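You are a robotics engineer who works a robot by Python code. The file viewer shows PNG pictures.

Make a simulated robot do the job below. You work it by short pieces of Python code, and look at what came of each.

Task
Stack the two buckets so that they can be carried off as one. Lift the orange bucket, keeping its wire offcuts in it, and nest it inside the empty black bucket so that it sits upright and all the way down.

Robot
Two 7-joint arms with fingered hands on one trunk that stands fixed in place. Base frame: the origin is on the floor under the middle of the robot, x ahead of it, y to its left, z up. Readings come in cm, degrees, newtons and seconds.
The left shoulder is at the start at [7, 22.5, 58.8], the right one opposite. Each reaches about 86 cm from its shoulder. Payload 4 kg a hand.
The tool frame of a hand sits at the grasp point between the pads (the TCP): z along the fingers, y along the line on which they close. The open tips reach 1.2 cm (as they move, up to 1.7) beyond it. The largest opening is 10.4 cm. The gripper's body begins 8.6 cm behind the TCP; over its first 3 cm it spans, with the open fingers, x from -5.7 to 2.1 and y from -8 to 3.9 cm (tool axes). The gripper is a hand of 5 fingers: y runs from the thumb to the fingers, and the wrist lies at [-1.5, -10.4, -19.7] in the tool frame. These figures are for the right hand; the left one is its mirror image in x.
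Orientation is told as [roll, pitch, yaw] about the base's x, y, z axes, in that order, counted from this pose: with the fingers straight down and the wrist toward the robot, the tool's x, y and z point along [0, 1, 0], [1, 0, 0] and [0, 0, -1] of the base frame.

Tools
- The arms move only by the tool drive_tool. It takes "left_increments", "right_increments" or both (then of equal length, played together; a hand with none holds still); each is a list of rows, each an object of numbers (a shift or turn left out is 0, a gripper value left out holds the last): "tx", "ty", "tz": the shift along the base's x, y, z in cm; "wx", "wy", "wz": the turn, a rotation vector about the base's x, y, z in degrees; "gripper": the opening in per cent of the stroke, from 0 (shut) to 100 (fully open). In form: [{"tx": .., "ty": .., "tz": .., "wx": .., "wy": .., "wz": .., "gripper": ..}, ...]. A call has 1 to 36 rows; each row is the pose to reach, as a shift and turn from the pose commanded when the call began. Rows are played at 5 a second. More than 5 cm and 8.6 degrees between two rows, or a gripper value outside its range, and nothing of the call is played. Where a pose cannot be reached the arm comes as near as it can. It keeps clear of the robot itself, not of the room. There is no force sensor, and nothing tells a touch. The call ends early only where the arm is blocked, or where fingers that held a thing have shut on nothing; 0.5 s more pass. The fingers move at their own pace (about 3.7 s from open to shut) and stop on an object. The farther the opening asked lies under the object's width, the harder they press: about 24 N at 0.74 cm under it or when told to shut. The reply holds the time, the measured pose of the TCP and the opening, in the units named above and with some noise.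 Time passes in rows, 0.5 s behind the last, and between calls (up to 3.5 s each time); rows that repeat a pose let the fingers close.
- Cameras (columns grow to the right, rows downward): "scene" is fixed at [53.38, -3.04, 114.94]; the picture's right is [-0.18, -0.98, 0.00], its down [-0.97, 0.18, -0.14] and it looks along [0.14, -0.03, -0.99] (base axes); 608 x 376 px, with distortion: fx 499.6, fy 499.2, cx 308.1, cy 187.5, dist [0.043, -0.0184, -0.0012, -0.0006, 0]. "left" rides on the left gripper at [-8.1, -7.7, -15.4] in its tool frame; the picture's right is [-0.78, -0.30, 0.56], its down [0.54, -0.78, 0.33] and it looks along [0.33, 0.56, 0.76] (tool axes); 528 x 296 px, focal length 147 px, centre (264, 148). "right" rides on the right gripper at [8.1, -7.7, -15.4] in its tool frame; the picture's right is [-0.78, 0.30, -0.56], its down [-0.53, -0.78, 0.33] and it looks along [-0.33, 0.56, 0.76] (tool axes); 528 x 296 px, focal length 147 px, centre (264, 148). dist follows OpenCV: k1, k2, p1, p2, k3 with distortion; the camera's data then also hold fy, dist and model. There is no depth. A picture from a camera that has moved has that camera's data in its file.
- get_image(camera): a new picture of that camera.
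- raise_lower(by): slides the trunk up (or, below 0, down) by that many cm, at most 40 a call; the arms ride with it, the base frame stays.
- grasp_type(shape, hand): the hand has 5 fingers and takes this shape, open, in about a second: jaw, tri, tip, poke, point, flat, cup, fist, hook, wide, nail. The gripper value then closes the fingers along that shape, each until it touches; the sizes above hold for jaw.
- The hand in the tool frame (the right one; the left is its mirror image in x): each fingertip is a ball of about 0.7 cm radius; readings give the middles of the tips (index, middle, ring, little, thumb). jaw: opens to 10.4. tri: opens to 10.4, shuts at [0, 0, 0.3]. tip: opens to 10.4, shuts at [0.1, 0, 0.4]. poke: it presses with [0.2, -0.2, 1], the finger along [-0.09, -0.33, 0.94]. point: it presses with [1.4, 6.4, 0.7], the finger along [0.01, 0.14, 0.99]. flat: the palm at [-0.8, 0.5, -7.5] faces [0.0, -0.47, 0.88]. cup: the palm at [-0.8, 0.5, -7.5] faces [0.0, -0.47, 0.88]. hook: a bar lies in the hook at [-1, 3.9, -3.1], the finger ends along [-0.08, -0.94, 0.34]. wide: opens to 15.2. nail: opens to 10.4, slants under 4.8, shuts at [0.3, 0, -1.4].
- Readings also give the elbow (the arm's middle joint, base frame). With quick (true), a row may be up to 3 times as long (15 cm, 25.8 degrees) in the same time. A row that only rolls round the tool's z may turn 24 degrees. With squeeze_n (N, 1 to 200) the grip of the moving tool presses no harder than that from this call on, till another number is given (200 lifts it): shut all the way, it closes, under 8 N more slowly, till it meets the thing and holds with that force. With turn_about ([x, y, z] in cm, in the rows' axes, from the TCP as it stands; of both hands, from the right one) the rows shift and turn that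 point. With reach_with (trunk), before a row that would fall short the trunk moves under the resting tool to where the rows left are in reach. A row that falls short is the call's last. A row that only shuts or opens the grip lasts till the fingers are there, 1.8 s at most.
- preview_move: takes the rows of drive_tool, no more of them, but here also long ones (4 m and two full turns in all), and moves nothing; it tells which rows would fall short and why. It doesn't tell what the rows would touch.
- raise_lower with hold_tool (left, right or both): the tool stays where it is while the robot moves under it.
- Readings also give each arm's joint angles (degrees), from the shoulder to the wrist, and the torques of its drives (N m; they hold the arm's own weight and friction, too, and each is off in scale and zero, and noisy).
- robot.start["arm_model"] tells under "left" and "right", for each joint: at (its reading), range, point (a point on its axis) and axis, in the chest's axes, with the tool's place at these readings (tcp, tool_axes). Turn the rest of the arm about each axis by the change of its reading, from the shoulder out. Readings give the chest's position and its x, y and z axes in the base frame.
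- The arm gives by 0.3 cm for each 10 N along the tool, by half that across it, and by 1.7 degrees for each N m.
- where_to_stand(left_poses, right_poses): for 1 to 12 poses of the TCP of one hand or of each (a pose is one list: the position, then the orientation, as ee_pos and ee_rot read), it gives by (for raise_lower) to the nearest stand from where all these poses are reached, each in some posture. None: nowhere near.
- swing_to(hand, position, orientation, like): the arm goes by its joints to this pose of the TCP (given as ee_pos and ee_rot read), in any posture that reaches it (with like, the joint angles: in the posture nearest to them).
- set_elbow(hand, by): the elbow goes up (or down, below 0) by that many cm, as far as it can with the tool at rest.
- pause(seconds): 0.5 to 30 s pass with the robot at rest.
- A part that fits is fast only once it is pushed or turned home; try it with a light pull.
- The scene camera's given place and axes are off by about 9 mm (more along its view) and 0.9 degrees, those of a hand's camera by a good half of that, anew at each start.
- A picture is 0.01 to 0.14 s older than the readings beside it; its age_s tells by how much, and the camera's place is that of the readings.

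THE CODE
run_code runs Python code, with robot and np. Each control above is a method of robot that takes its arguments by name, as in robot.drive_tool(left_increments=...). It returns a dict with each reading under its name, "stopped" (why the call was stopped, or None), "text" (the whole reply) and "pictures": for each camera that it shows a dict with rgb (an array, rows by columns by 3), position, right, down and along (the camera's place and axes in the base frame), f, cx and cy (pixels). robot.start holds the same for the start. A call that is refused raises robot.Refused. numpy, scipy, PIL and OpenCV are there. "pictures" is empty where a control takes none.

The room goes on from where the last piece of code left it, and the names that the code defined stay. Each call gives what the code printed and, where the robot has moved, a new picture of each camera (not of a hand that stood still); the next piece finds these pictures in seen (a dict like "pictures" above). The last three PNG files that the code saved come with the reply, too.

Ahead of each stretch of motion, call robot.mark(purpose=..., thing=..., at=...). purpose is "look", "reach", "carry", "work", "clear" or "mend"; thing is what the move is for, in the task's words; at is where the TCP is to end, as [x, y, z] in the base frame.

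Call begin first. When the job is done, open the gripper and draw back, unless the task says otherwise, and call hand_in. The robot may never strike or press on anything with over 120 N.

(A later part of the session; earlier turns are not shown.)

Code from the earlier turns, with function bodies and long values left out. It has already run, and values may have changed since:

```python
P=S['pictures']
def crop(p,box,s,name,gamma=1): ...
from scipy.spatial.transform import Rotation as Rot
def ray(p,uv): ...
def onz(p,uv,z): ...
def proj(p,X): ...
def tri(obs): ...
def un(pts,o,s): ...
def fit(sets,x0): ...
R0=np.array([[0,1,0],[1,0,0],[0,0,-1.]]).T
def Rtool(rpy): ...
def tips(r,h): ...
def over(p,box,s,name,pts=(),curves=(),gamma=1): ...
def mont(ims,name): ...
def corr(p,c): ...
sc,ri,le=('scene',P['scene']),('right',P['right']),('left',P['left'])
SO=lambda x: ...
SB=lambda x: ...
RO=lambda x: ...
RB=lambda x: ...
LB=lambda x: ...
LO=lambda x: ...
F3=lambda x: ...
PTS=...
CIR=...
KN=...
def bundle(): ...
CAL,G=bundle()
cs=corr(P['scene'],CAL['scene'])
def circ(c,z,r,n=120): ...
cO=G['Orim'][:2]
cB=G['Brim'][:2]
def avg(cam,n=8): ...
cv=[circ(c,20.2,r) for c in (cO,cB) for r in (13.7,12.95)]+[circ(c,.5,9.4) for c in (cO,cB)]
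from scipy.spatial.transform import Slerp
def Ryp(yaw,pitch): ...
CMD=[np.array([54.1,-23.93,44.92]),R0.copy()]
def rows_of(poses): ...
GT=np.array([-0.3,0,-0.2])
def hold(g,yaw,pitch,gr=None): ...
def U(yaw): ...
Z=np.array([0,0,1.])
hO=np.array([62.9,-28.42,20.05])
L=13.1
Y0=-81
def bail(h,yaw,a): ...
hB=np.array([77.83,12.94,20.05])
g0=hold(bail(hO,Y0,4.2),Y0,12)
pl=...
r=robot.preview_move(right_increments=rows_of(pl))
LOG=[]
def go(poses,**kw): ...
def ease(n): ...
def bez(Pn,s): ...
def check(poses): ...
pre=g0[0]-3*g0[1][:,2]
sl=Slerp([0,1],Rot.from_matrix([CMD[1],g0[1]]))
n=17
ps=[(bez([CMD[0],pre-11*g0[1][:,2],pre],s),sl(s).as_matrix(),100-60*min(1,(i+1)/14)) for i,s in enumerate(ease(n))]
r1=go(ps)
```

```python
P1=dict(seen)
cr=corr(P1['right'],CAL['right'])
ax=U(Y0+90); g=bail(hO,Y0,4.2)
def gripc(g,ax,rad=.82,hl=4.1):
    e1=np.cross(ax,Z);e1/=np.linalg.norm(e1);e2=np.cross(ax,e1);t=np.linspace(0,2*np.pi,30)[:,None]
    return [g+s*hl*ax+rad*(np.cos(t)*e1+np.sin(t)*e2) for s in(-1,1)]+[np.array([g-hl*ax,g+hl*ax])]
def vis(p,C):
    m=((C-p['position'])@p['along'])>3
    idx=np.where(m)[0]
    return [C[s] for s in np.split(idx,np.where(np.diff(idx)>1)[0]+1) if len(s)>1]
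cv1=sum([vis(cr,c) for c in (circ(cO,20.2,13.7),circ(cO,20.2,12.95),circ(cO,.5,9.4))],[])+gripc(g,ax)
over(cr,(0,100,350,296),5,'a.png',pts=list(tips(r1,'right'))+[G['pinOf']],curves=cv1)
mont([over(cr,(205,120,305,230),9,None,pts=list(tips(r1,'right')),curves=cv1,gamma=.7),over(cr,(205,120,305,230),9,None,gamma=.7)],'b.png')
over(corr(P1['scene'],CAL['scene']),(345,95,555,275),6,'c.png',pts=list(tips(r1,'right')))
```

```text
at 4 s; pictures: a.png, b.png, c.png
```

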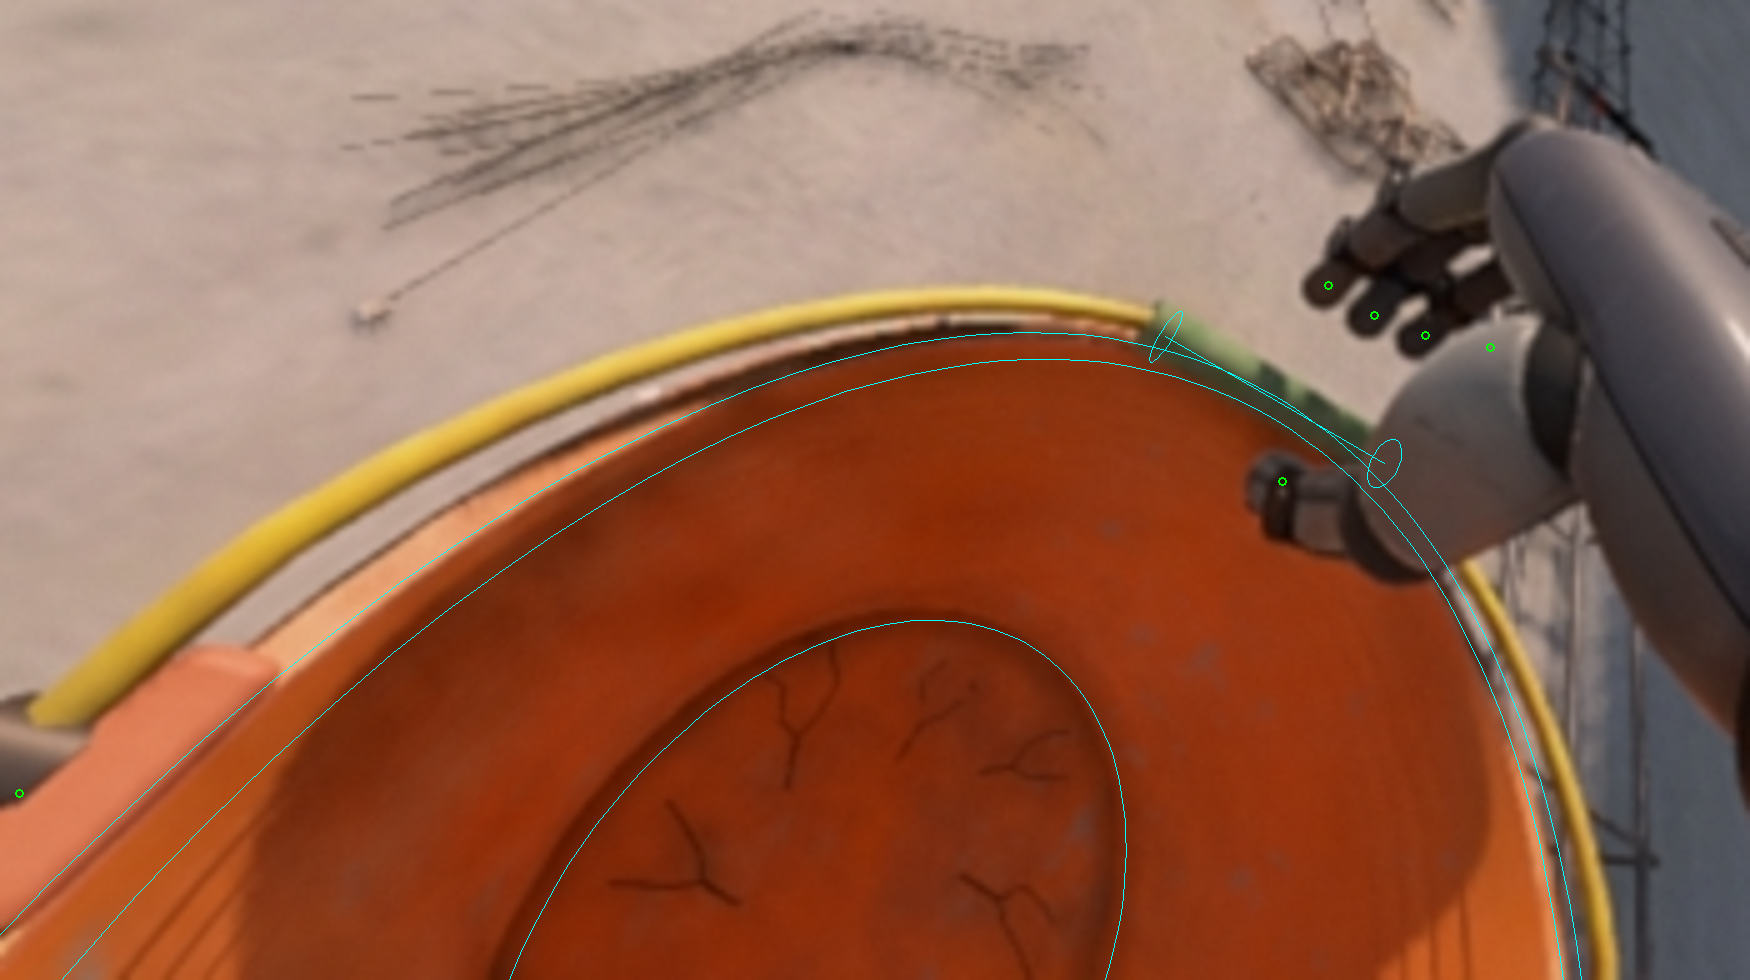

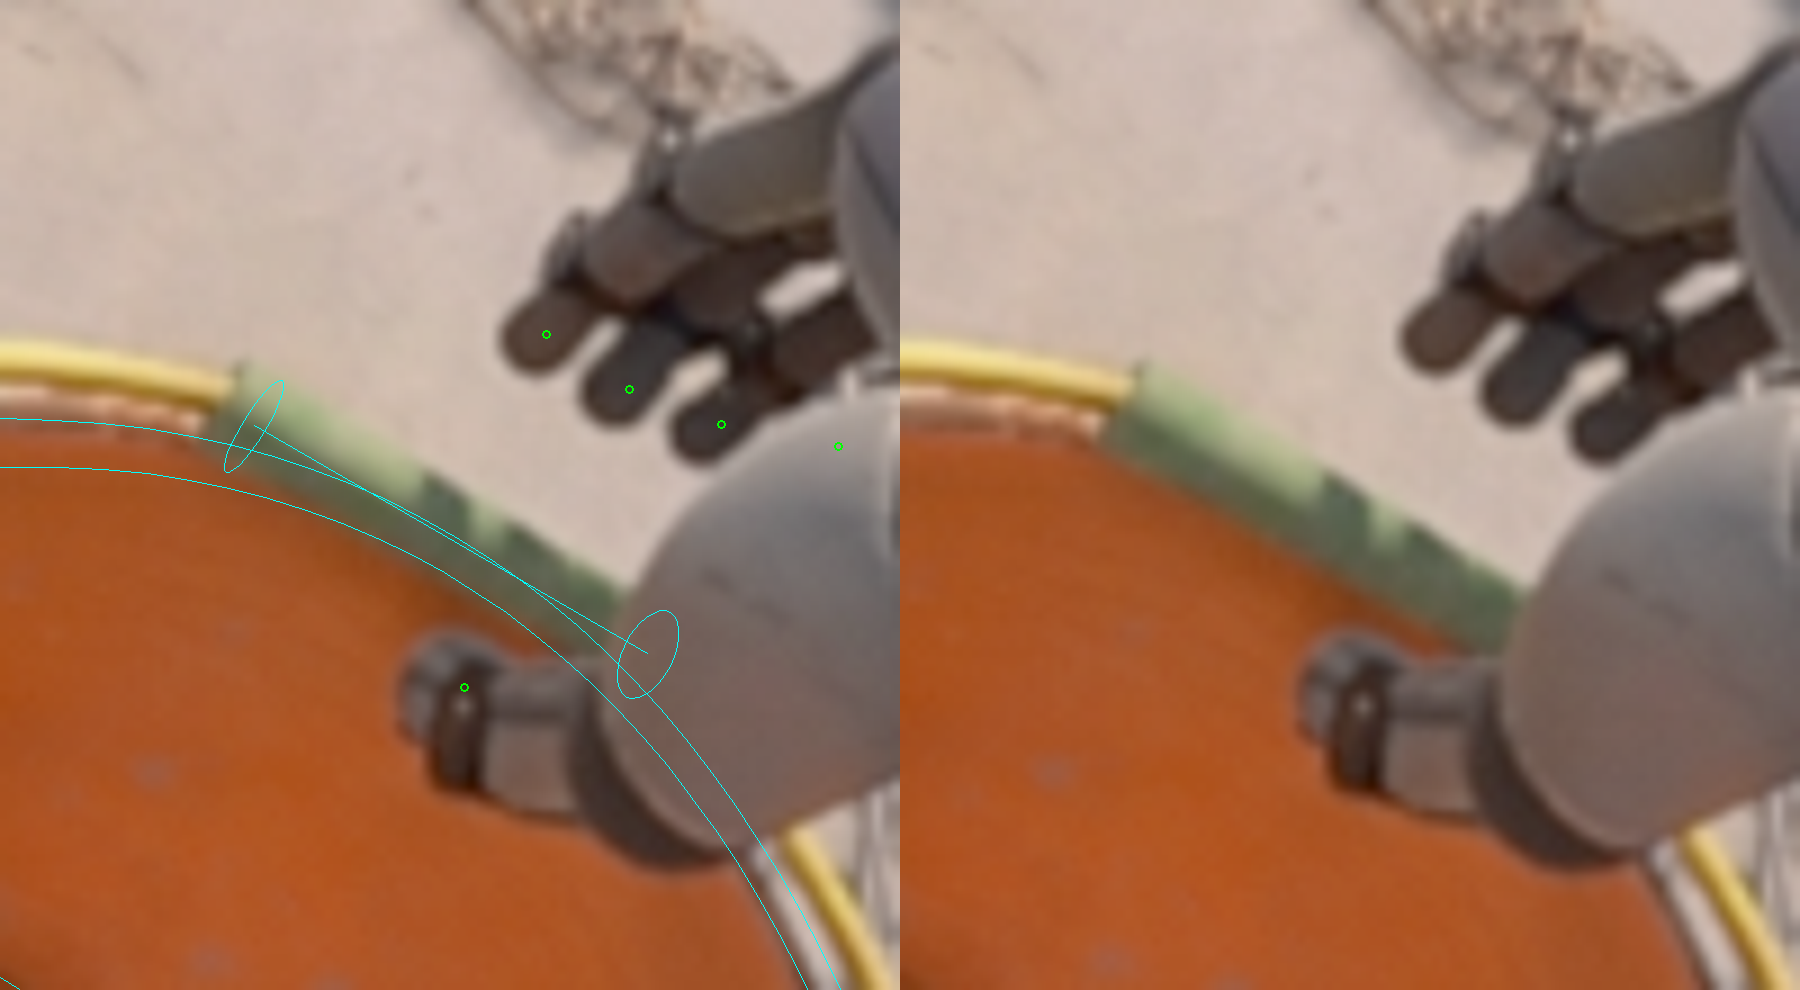

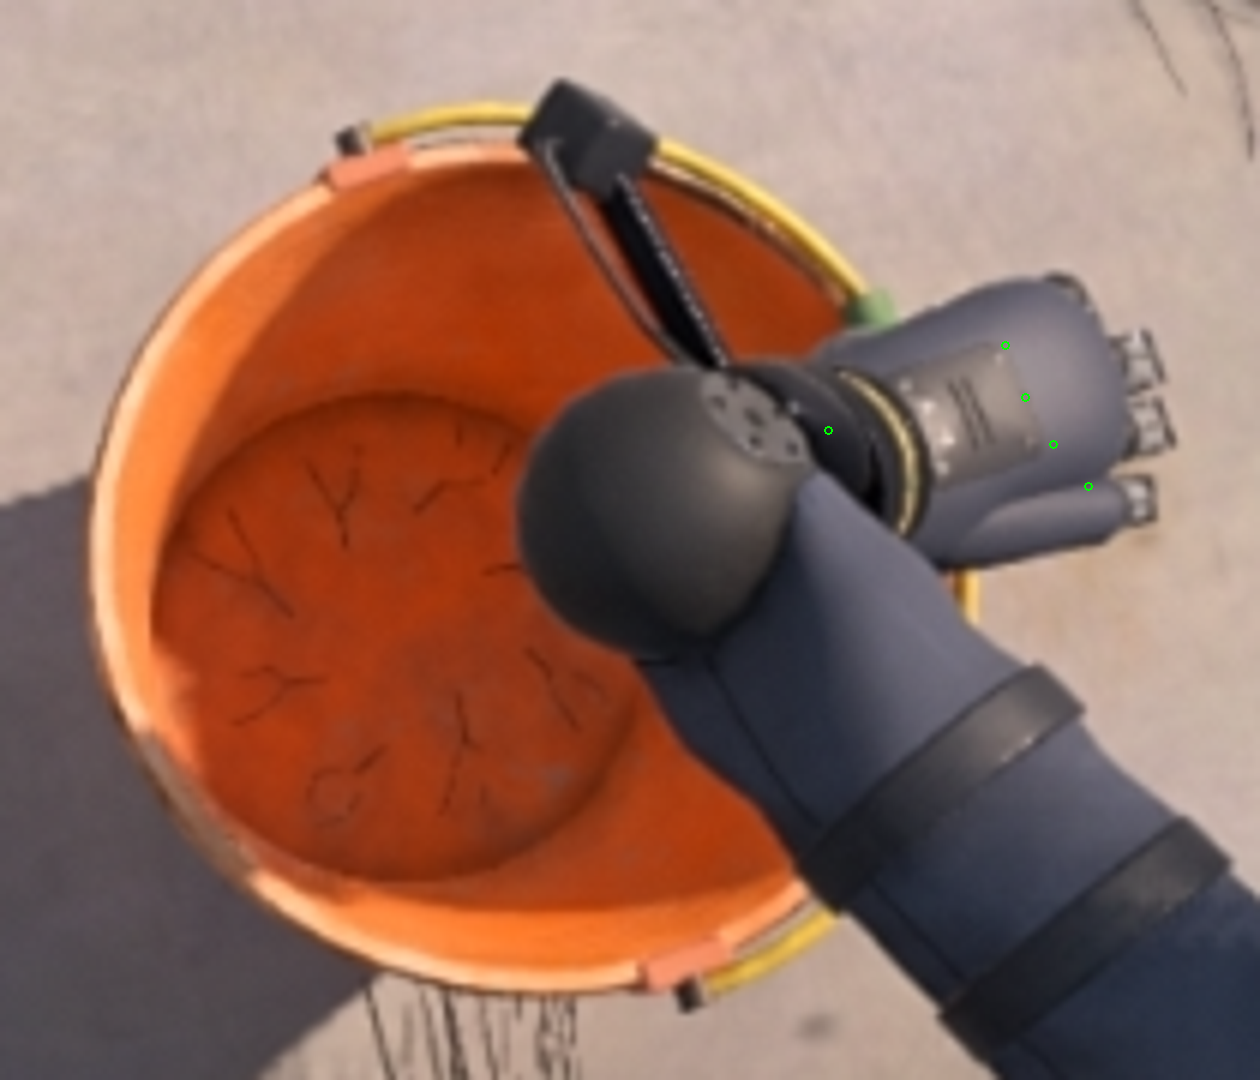

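```python
r1c=('right',P1['right']); A1=lambda x:un(x,(0,100),5); B1=lambda x:un(x,(205,120),9); C1=lambda x:un(x,(345,95),6)
PTS['gOf']=([(sc,SO((1012,350))),(ri,RO((1012,585))),(r1c,B1((222,401)))],None)
PTS['w1']=([(sc,SO((567,667))),(le,LO((690,725))),(r1c,A1((980,772)))],0.6)
PTS['w2']=([(sc,SO((403,637))),(r1c,A1((788,788)))],0.6)
PTS['w3']=([(sc,SO((342,718))),(r1c,A1((738,903)))],0.6)
PTS['w4']=([(sc,SO((615,760))),(r1c,A1((961,877)))],0.6)
PTS['w5']=([(sc,SO((485,596))),(r1c,A1((898,757))),(le,LO((510,722)))],0.6)
PTS['peb']=([(sc,F3((1255,262))),(r1c,A1((372,311)))],0.4)
PTS['pinOn']=([(sc,C1((692,995))),(ri,RO((505,1102)))],None)
CIR['Oin']=([(r1c,A1([(285,685),(400,594),(500,523),(600,463),(700,412),(800,372),(1000,337),(1100,338),(1490,700),(1535,830),(1555,950)])),
             (sc,SO([(135,650),(148,535),(197,408),(270,315),(520,196),(600,192),(800,236),(900,298),(155,790),(225,935),(335,1046),(478,1113),(620,1132)])),
             (le,LO([(150,470),(165,360),(225,245),(190,580),(280,668),(420,735),(610,782),(850,802),(1100,795)]))],[62,-28,20,13],None)
CIR['Orim']=(CIR['Orim'][0]+[(r1c,A1([(250,640),(350,570),(470,495),(600,425)]))],[62,-28,20,13.5],None)
CIR['Obot']=(CIR['Obot'][0]+[(r1c,A1([(497,950),(570,820),(700,690),(820,625),(920,610),(1040,650),(1110,760),(1122,900)]))],[62,-28,.5,9.4],.5)
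t1=tips(r1,'right')
KN+=[(r1c,t1[0],B1((538,340)),.5),(r1c,t1[1],B1((616,391)),.5),(r1c,t1[2],B1((704,430)),.5),(r1c,t1[4],B1((452,688)),1)]
CAL,G=bundle()
cs=corr(P['scene'],CAL['scene'])
ge=onz(cs,SO([(1012,350),(1122,625)]),G['gOf'][2]);print(ge,ge.mean(0))
cr=corr(P1['right'],CAL['right']);cO=G['Orim'][:2]
cv1=sum([vis(cr,c) for c in (circ(cO,G['Oin'][2],13.65),circ(cO,G['Oin'][2],G['Oin'][3]),circ(cO,.5,9.4))],[])+gripc(ge.mean(0),ax)
over(cr,(0,100,350,296),5,'a.png',pts=list(tips(r1,'right'))+[G['pinOf']],curves=cv1)
```

```text
rms 2.9442410433341677 29.260024859236182
scene [-0.29  0.13  0.02  0.44  0.14 -0.62]
right [ 0.27 -0.13 -1.03  0.12 -0.29 -0.22]
left [-0.26 -0.33  0.06  0.03  0.6   0.15]
pinOf [ 77.6  -26.27  20.11]
pinBf [92.52 12.88 20.06]
pinBn [63.47 12.77 19.96]
gBf [82.22 -0.   21.  ]
gBn [73.86 -0.11 21.05]
gOf [ 69.43 -41.28  20.46]
bar [103.37  -2.48   0.51]
pl1 [43.41 12.32 -0.09]
pl2 [43.45  4.62  0.2 ]
spot [44.19  3.41  0.11]
spB1 [75.77 24.29 12.7 ]
spB2 [77.58 24.76 13.9 ]
w1 [ 64.45 -32.43   1.21]
w2 [ 67.58 -30.25   0.13]
w3 [ 66.57 -27.32  -0.91]
w4 [ 61.56 -30.34   3.83]
w5 [ 67.68 -31.32   0.1 ]
peb [ 89.47 -35.98   0.43]
pinOn [ 48.77 -31.05  20.46]
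Orim [ 63.12 -28.79  20.23  13.8 ]
Brim [77.95 12.78 19.91 13.81]
Obot [ 63.14 -28.8    0.71   9.44]
Bbot [77.96 12.78  0.24  9.46]
Oin [ 63.09 -28.86  20.27  13.1 ]
[[ 69.41 -41.42  20.46]
 [ 61.41 -42.63  20.46]] [ 65.41 -42.02  20.46]
at 4 s; pictures: a.png
```

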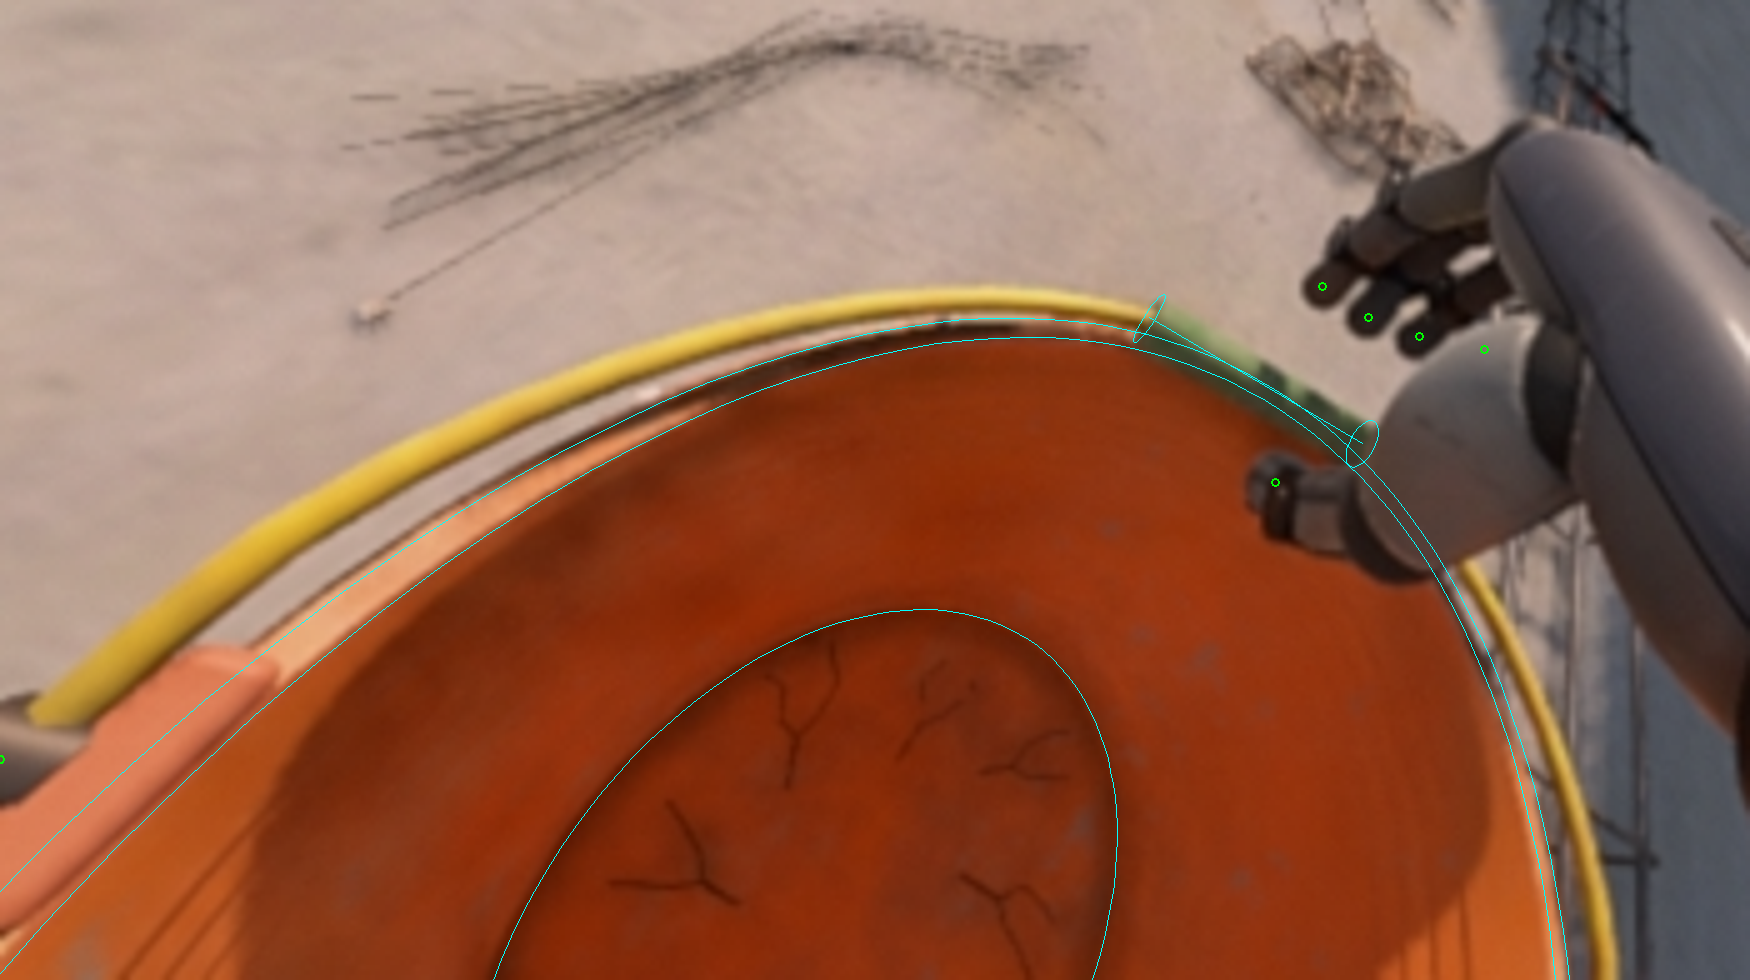

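```python
W=onz(cs,SO([(567,667),(403,637),(342,718),(615,760),(485,596),(533,808),(450,872),(375,795)]),.6)
print(W); print((proj(cr,W)-(0,100)+.5)*5-.5)
print((proj(corr(P['left'],CAL['left']),W)-(398,0)+.5)*9-.5)
```

```text
[[ 64.89 -32.79   0.6 ]
 [ 66.8  -27.67   0.6 ]
 [ 64.5  -25.15   0.6 ]
 [ 61.59 -33.7    0.6 ]
 [ 67.68 -30.61   0.6 ]
 [ 60.5  -30.73   0.6 ]
 [ 58.91 -27.62   0.6 ]
 [ 61.81 -25.72   0.6 ]]
[[ 906.44  752.07]
 [ 746.15  894.56]
 [ 741.68 1028.09]
 [ 991.71  767.01]
 [ 796.26  781.03]
 [ 966.05  868.55]
 [ 946.06  996.39]
 [ 831.24 1038.1 ]]
[[682.79 724.65]
 [428.33 800.63]
 [406.96 890.56]
 [842.79 761.58]
 [507.69 725.9 ]
 [757.31 848.83]
 [686.38 947.49]
 [510.84 929.26]]
at 4 s; pictures: none, as the robot has not moved
```

```python
PTS['w1']=([(sc,SO((567,667))),(le,LO((690,725))),(r1c,A1((898,757)))],0.6)
PTS['w2']=([(sc,SO((403,637))),(r1c,A1((738,903)))],0.6)
PTS['w3']=([(sc,SO((533,808))),(r1c,A1((961,877)))],0.6)
PTS['w4']=([(sc,SO((615,760))),(r1c,A1((980,772))),(le,LO((845,760)))],0.6)
PTS['w5']=([(sc,SO((485,596))),(r1c,A1((788,788))),(le,LO((510,722)))],0.6)
CAL,G=bundle()
cs=corr(P['scene'],CAL['scene']);cr=corr(P1['right'],CAL['right']);cO=G['Orim'][:2]
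ge=onz(cs,SO([(1012,350),(1122,625)]),G['gOf'][2]);print(ge,ge.mean(0))
# grip axis from silhouette edges: planes
def plane(p,a,b):
    d=ray(p,[a,b]);n=np.cross(d[0],d[1]);n/=np.linalg.norm(n);return n,n@p['position']
e=[plane(cr,B1((248,358)),B1((625,590))),plane(cr,B1((198,440)),B1((560,650)))]
for z in (20.6,20.8,21,21.2):
    m=onz(cs,SO([(1012,350),(1122,625)]),z).mean(0)
    print(z,m,[round(n@m-c,2) for n,c in e], np.linalg.norm(m[:2]-cO))
# profile across grip in scene
from scipy.ndimage import map_coordinates
a,b=SO((1012,350)),SO((1122,625));d=(b-a)/np.linalg.norm(b-a);nn=np.array([d[1],-d[0]])
for o in np.arange(-7,7.1,1):
    q=np.array([a+(b-a)*t+nn*o for t in np.linspace(.15,.85,20)])
    print(o,[round(map_coordinates(P['scene']['rgb'][...,c].astype(float),[q[:,1],q[:,0]],order=1).mean()) for c in range(3)])
```

```text
rms 0.6142296047750396 3.041326926394078
scene [-0.06  0.19 -0.02  0.51 -0.06 -0.61]
right [ 0.28 -0.09 -1.    0.26 -0.34 -0.12]
left [-0.11 -0.35  0.02  0.01  0.25  0.11]
pinOf [ 77.75 -26.19  19.97]
pinBf [92.64 13.01 20.13]
pinBn [63.56 12.88 19.97]
gBf [82.33  0.11 21.  ]
gBn [73.96 -0.01 21.05]
gOf [ 69.47 -41.1   20.69]
bar [103.54  -2.3    0.51]
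pl1 [43.52 12.47 -0.13]
pl2 [43.57  4.76  0.15]
spot [44.31  3.55  0.08]
spB1 [75.89 24.45 12.73]
spB2 [77.7  24.92 13.93]
w1 [ 65.05 -32.63   0.53]
w2 [ 66.92 -27.49   0.61]
w3 [ 60.61 -30.52   0.64]
w4 [ 61.83 -33.5    0.52]
w5 [ 67.84 -30.41   0.64]
peb [ 89.57 -36.     0.35]
pinOn [ 48.85 -30.96  20.42]
Orim [ 63.22 -28.7   20.17  13.79]
Brim [78.07 12.95 19.95 13.81]
Obot [ 63.25 -28.71   0.56   9.46]
Bbot [78.08 12.96  0.31  9.47]
Oin [ 63.15 -28.76  20.27  13.11]
[[ 69.46 -41.2   20.69]
 [ 61.47 -42.4   20.69]] [ 65.47 -41.8   20.69]
20.6 [ 65.48 -41.84  20.6 ] [np.float64(0.71), np.float64(-0.79)] 13.32981354425584
20.8 [ 65.45 -41.75  20.8 ] [np.float64(0.65), np.float64(-0.83)] 13.244158172395503
21 [ 65.43 -41.67  21.  ] [np.float64(0.6), np.float64(-0.87)] 13.158513212651265
21.2 [ 65.4  -41.59  21.2 ] [np.float64(0.55), np.float64(-0.91)] 13.072878869663281
-7.0 [140, 57, 20]
-6.0 [129, 58, 25]
-5.0 [112, 65, 37]
-4.0 [93, 73, 48]
-3.0 [81, 79, 56]
-2.0 [86, 93, 66]
-1.0 [110, 120, 87]
0.0 [135, 147, 106]
1.0 [154, 167, 121]
2.0 [168, 181, 132]
3.0 [178, 185, 140]
4.0 [188, 184, 150]
5.0 [197, 181, 158]
6.0 [199, 177, 161]
7.0 [196, 172, 158]
at 4 s; pictures: none, as the robot has not moved
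```

```python
Y0=-80.9;hO=np.array([63.26,-28.72,20.1]);L=13.22;A0=3.5
hB=np.array([78.07,12.95,20.1]);cB=hB[:2]
GT=np.array([-0.3,0,-0.35])
g0=hold(bail(hO,Y0,A0),Y0,12);print(bail(hO,Y0,A0),g0[0])
p0=CMD[0].copy()
ps=[(p0+(g0[0]-p0)*s,g0[1],40-10*s) for s in ease(5)]+[(g0[0],g0[1],0)]
r2=go(ps,squeeze_n=8)
p=robot.get_image(camera='right')['pictures']['right'];cr=corr(p,CAL['right'])
mont([over(cr,(215,120,315,230),9,None,pts=list(tips(r2,'right')),curves=gripc(bail(hO,Y0,A0),ax),gamma=.7),over(cr,(215,120,315,230),9,None,gamma=.7)],'b.png')
```

```text
[ 65.35 -41.75  20.91] [ 65.65 -41.77  20.56]
stopped None cmd [ 65.65 -41.77  20.56] [  0.  -12.  -80.9]
t: 7.5
left_ee_pos: [52.4, 17.78, 42.49]
right_ee_pos: [65.75, -41.85, 20.59]
right_ee_rot: [0.0, -11.7, -80.7]
right_grip_width: 0.73
right_shape: jaw
right_fingertips: [[0.68, 0.64, 0.38], [-1.15, 0.62, 0.42], [-2.72, 1.01, -0.02], [-4.3, 0.6, -1.19], [0.05, -1.54, 0.16]]
right_joint angles: [68.2, 31.1, -87.9, 53.2, -146.7, 88.0, -67.0]
right_joint torques: [16.44, 3.18, 4.22, 1.88, -0.81, 0.07, 0.07]
right_elbow: [34.13, -38.06, 47.77]
right joints allow a turn about the tool's z of: [30.0, -90.0]
trunk travel left (down, up): [-8.3, 85.7]
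chest position: [-0.06, 0.08, 58.63]
chest axes: [[1.0, 0.0001, -0.0001], [-0.0001, 1.0, 0.0], [0.0001, 0.0, 1.0]]
at 7 s; pictures: scene, right, b.png
```

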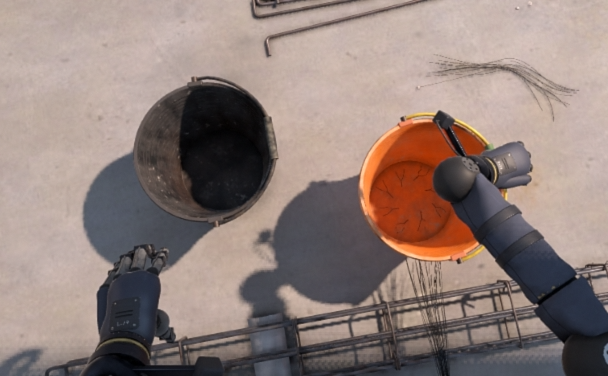

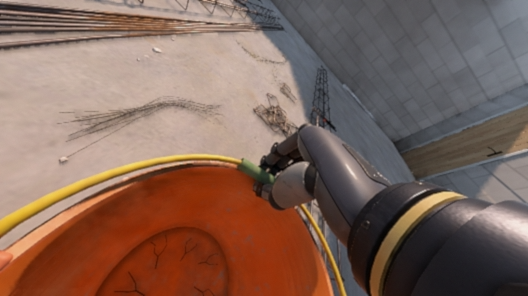

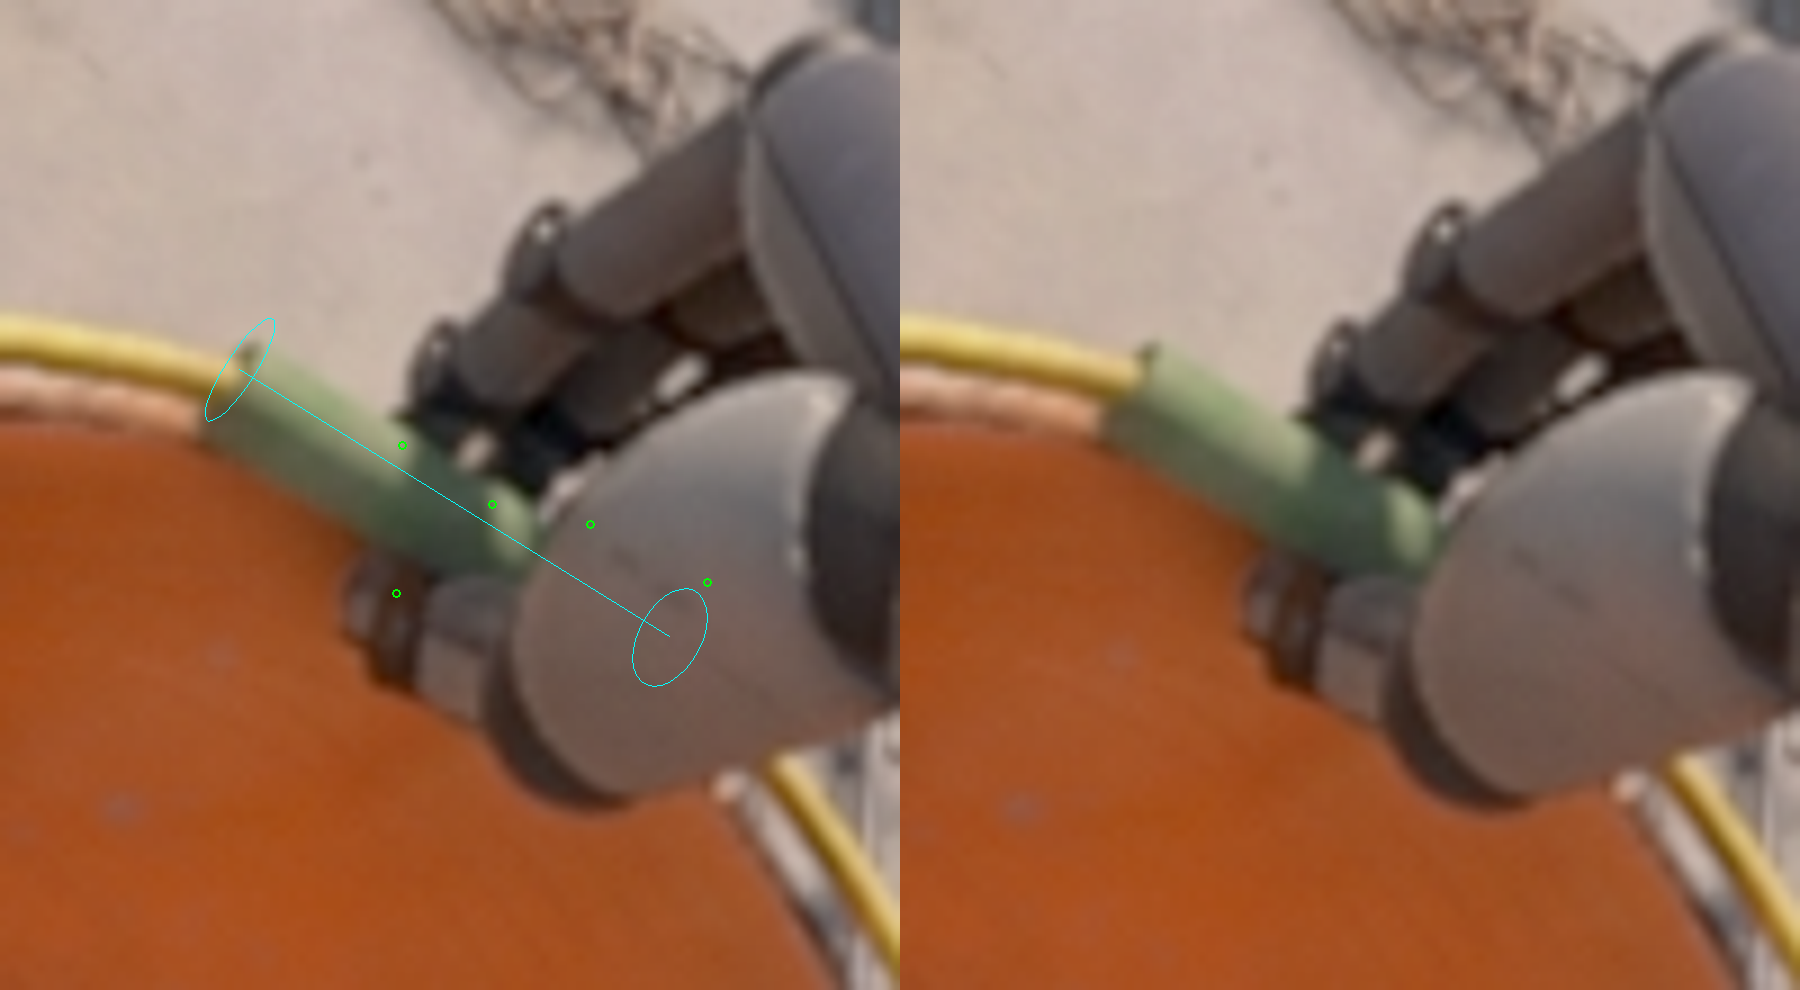

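```python
P2=dict(seen)
def intool(r,X): return (np.array(X)-r['right_ee_pos'])@Rtool(r['right_ee_rot'])
B2=lambda x:un(x,(215,120),9)
for z in (20.7,21,21.3,21.6):
    X=onz(cr,B2((232,390)),z)[0]; print(z,X,intool(r2,X),(X-hO)@U(Y0))
c2=corr(P2['scene'],CAL['scene'])
mont([over(cs,(345,95,525,275),5,None,curves=[circ(cO,20.2,13.78),circ(cO,.5,9.46)]),over(c2,(345,95,525,275),5,None,curves=[circ(cO,20.2,13.78),circ(cO,.5,9.46)])],'a.png')
cv1=sum([vis(cr,c) for c in (circ(G['Oin'],G['Oin'][2],13.7),circ(G['Oin'],G['Oin'][2],G['Oin'][3]),circ(cO,.5,9.46))],[])
over(cr,(0,100,350,296),5,'b.png',curves=cv1)
```

```text
20.7 [ 69.29 -40.91  20.7 ] [ 3.65 -0.33 -0.18] 12.989445529212503
21 [ 69.35 -40.66  21.  ] [ 3.75 -0.49 -0.52] 12.75688432074042
21.3 [ 69.41 -40.42  21.3 ] [ 3.84 -0.66 -0.86] 12.524323112268332
21.6 [ 69.47 -40.17  21.6 ] [ 3.94 -0.83 -1.2 ] 12.29176190379624
at 7 s; pictures: a.png, b.png
```

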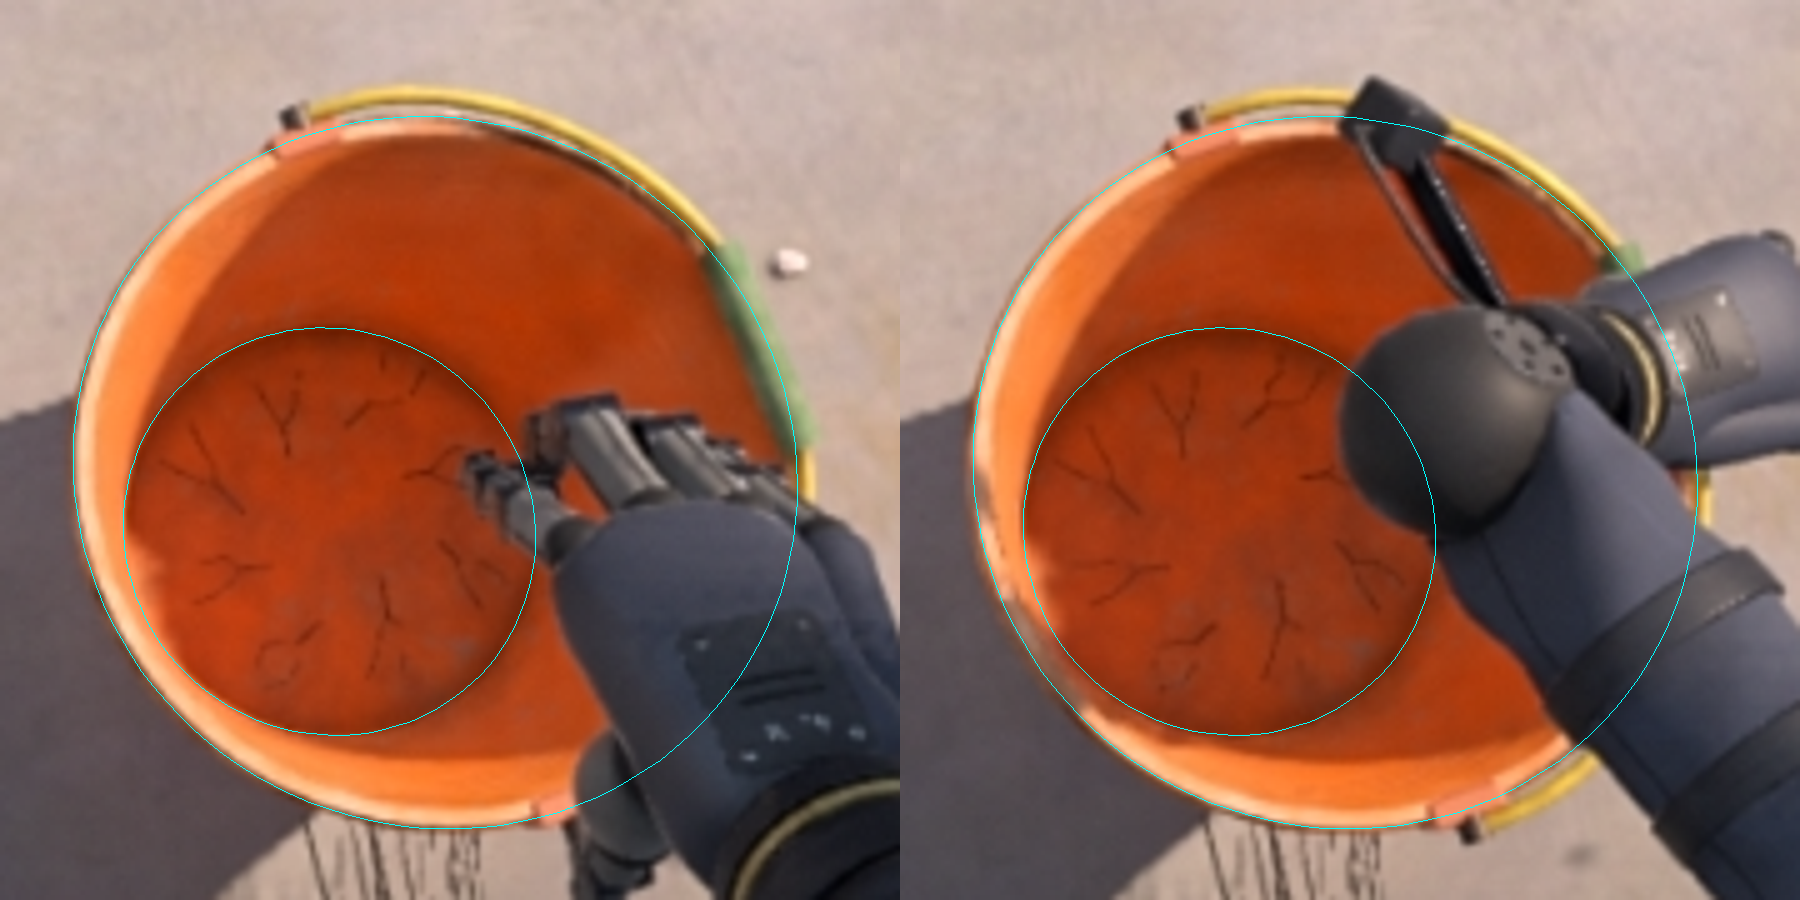

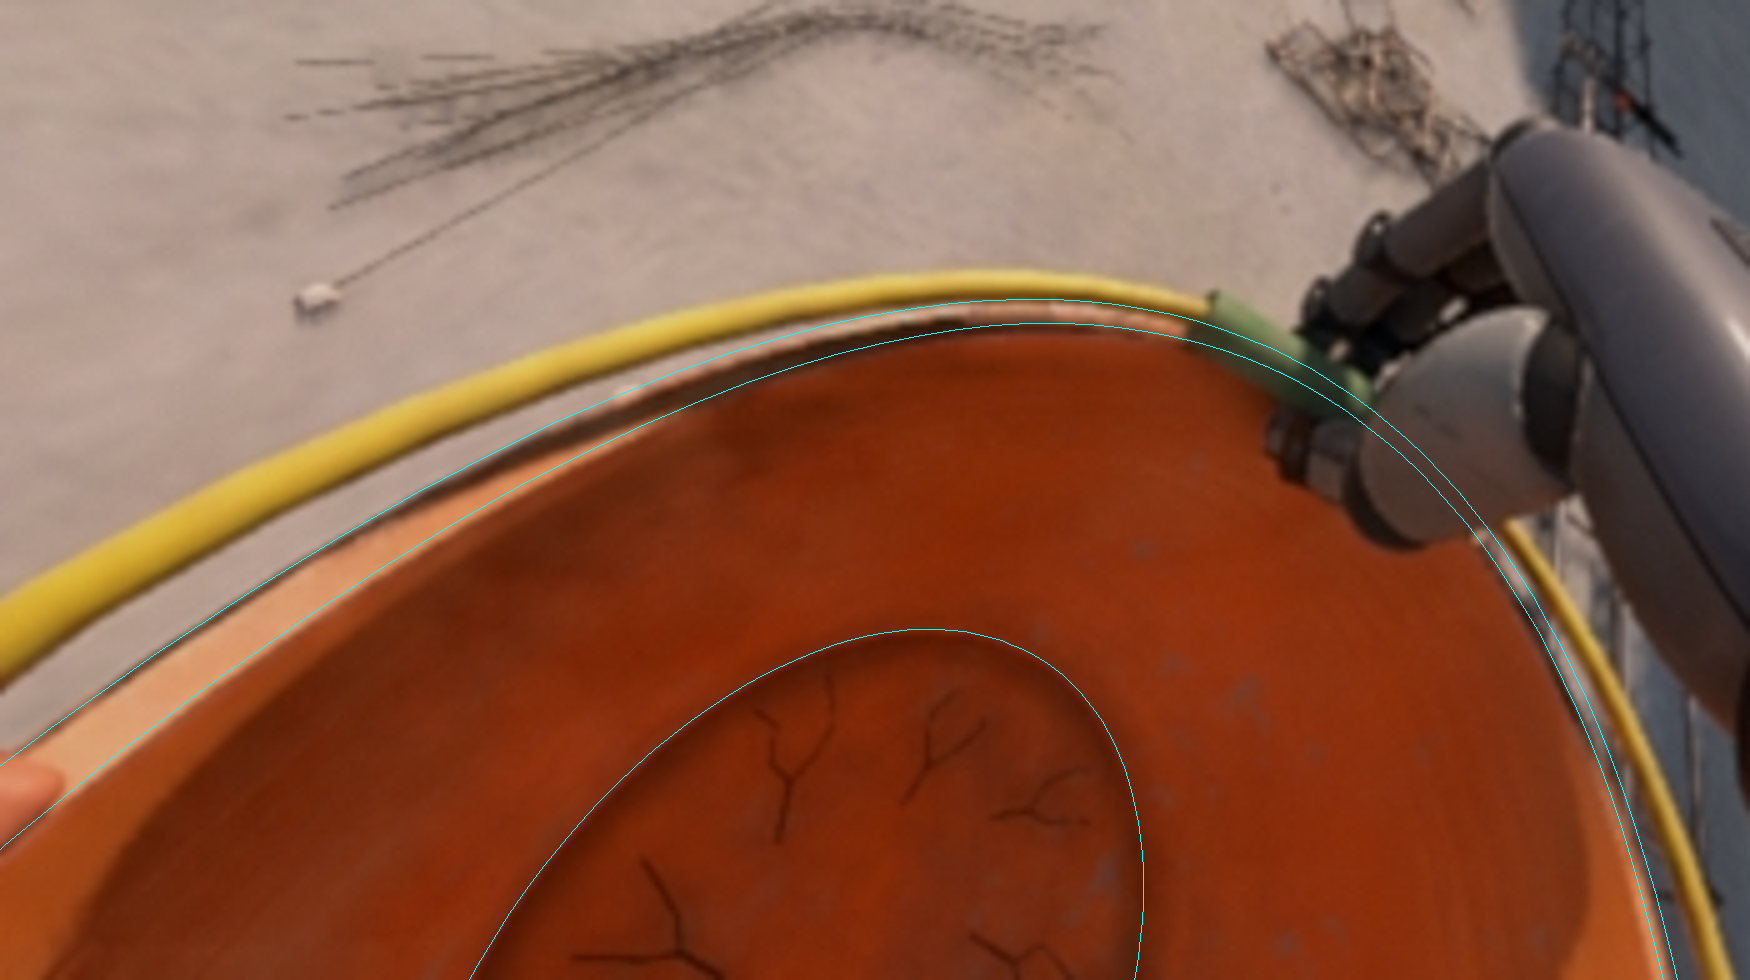

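```python
GT=np.array([-0.3,-0.4,-0.5]);L=13.0;A0=4
gnow=CMD[0]+CMD[1]@GT
hO2=gnow-(bail(np.zeros(3),Y0,A0));print(gnow,hO2)
def pitch_of(a): return 12+(45-12)*min(1,(a-A0)/(90-A0))
robot.mark(purpose='work',thing='orange bucket (raise its handle)',at=[float(v) for v in hold(bail(hO2,Y0,90),Y0,45)[0]])
ps=[hold(bail(hO2,Y0,a),Y0,pitch_of(a),0) for a in (5.5,8.5,12,14)]
check(ps)
r3=go(ps,squeeze_n=3)
def look(r,name='b.png'):
    p=robot.get_image(camera='right')['pictures']['right'];cr=corr(p,CAL['right'])
    mont([over(cr,(0,60,350,296),3,None),over(cr,(215,120,315,230),7,None,pts=list(tips(r,'right')),gamma=.7)],name)
    return cr
cr=look(r3)
c3=corr(robot.get_image(camera='scene')['pictures']['scene'],CAL['scene'])
over(c3,(345,95,555,275),5,'a.png',curves=[circ(cO,20.2,13.78),circ(cO,.5,9.46)])
```

```text
[ 65.28 -41.33  20.97] [ 63.23 -28.53  20.06]
max step 0.8042757950277734 1.3430232558139519
stopped None cmd [ 65.6  -41.45  22.84] [ -0.   -15.84 -80.9 ]
t: 8.6
left_ee_pos: [52.4, 17.78, 42.49]
right_ee_pos: [65.66, -41.61, 22.89]
right_ee_rot: [-0.1, -16.0, -80.7]
right_grip_width: 0.62
right_shape: jaw
right_fingertips: [[0.68, 0.64, 0.38], [-1.15, 0.62, 0.42], [-2.71, 1.16, 0.02], [-4.3, 0.6, -1.19], [0.07, -1.64, 0.27]]
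right_joint angles: [71.7, 31.3, -93.5, 56.6, -145.8, 91.7, -64.1]
right_joint torques: [16.87, 2.17, 4.53, 0.45, -1.25, 0.27, 0.13]
right_elbow: [35.06, -37.93, 49.71]
right joints allow a turn about the tool's z of: [30.0, -100.0]
trunk travel left (down, up): [-8.3, 85.7]
chest position: [0.04, 0.01, 58.67]
chest axes: [[1.0, 0.0, -0.0002], [0.0, 1.0, 0.0], [0.0002, 0.0, 1.0]]
at 9 s; pictures: scene, right, b.png, a.png
```

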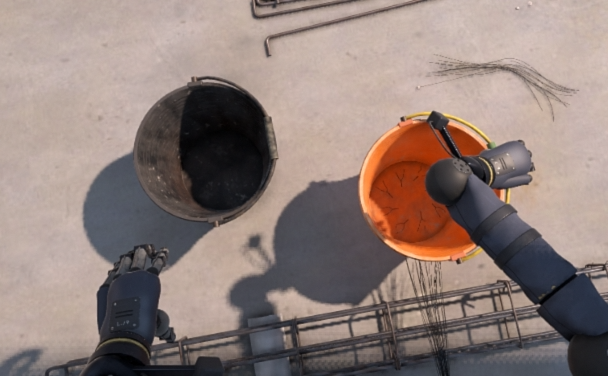

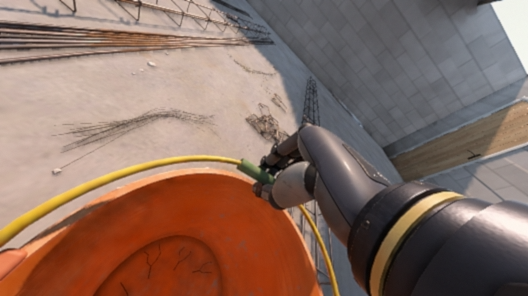

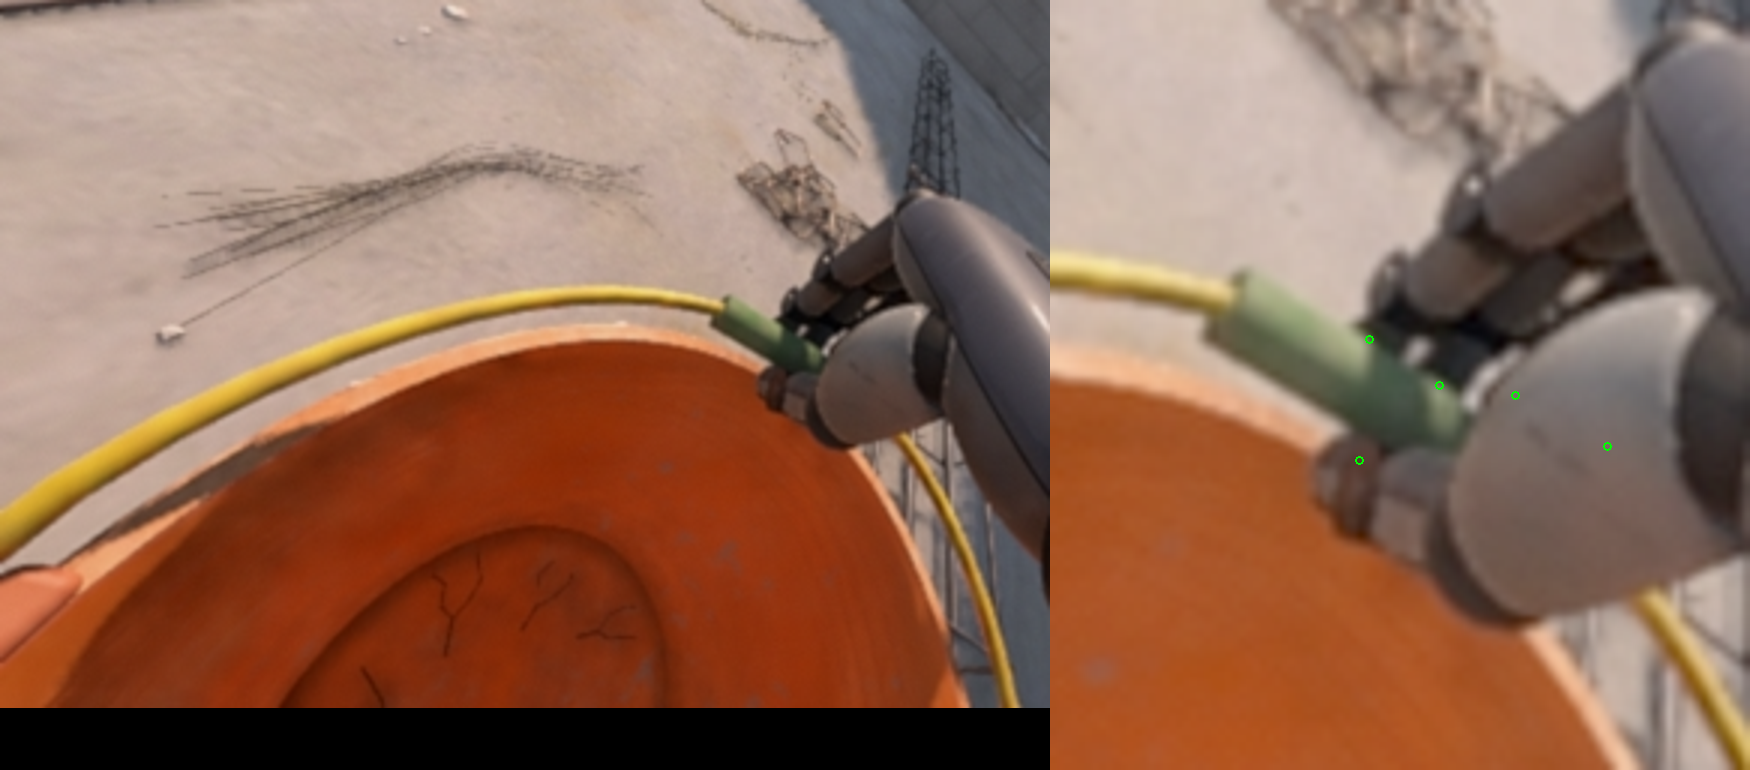

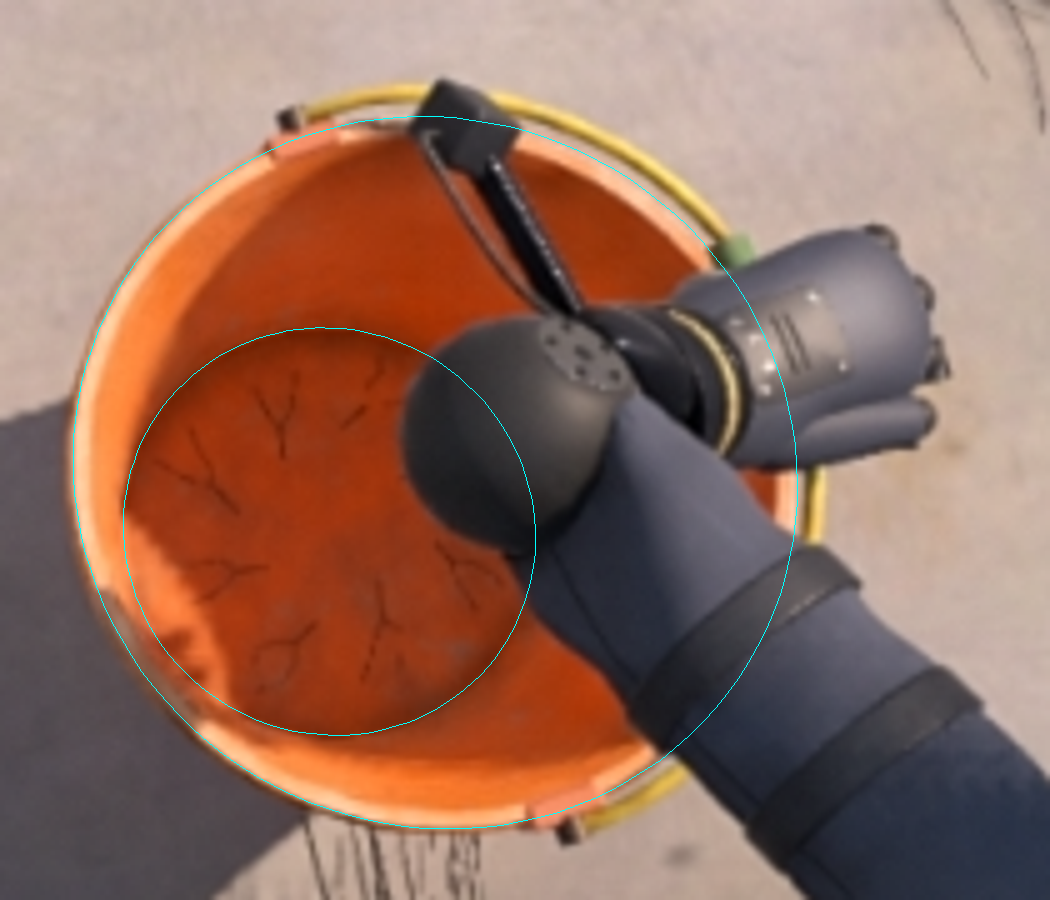

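```python
def arcpose(a):
    g=bail(hO2,Y0,a); g=g-(g-hO2)/L*0.2*np.clip((a-30)/60,0,1)
    return hold(g,Y0,pitch_of(a),0)
ps=[arcpose(14+76*s) for s in ease(15)]
check(ps)
r4=go(ps,squeeze_n=4)
cr=look(r4)
c3=corr(robot.get_image(camera='scene')['pictures']['scene'],CAL['scene'])
over(c3,(305,85,555,285),5,'a.png',curves=[circ(cO,20.2,13.78),circ(cO,.5,9.46)],pts=list(tips(r4,'right')))
```

```text
max step 1.8008844227230354 3.0483416962241248
stopped None cmd [ 63.63 -29.11  32.79] [  0.  -45.  -80.9]
t: 12.0
left_ee_pos: [52.41, 17.77, 42.48]
right_ee_pos: [63.69, -29.19, 32.91]
right_ee_rot: [-0.5, -45.0, -80.5]
right_grip_width: 0.71
right_shape: jaw
right_fingertips: [[0.59, 0.51, 0.35], [-1.15, 0.62, 0.42], [-2.72, 1.33, -0.01], [-4.3, 0.6, -1.19], [0.07, -1.64, 0.27]]
right_joint angles: [87.9, 9.1, -128.2, 61.4, -130.7, 115.2, -46.3]
right_joint torques: [17.0, 1.0, 3.64, -1.04, -0.8, 0.59, 0.11]
right_elbow: [39.88, -26.22, 56.31]
right joints allow a turn about the tool's z of: [40.0, -130.0]
trunk travel left (down, up): [-8.3, 85.7]
chest position: [-0.02, -0.07, 58.77]
chest axes: [[1.0, 0.0, -0.0002], [0.0, 1.0, -0.0002], [0.0002, 0.0002, 1.0]]
at 12 s; pictures: scene, right, b.png, a.png
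```

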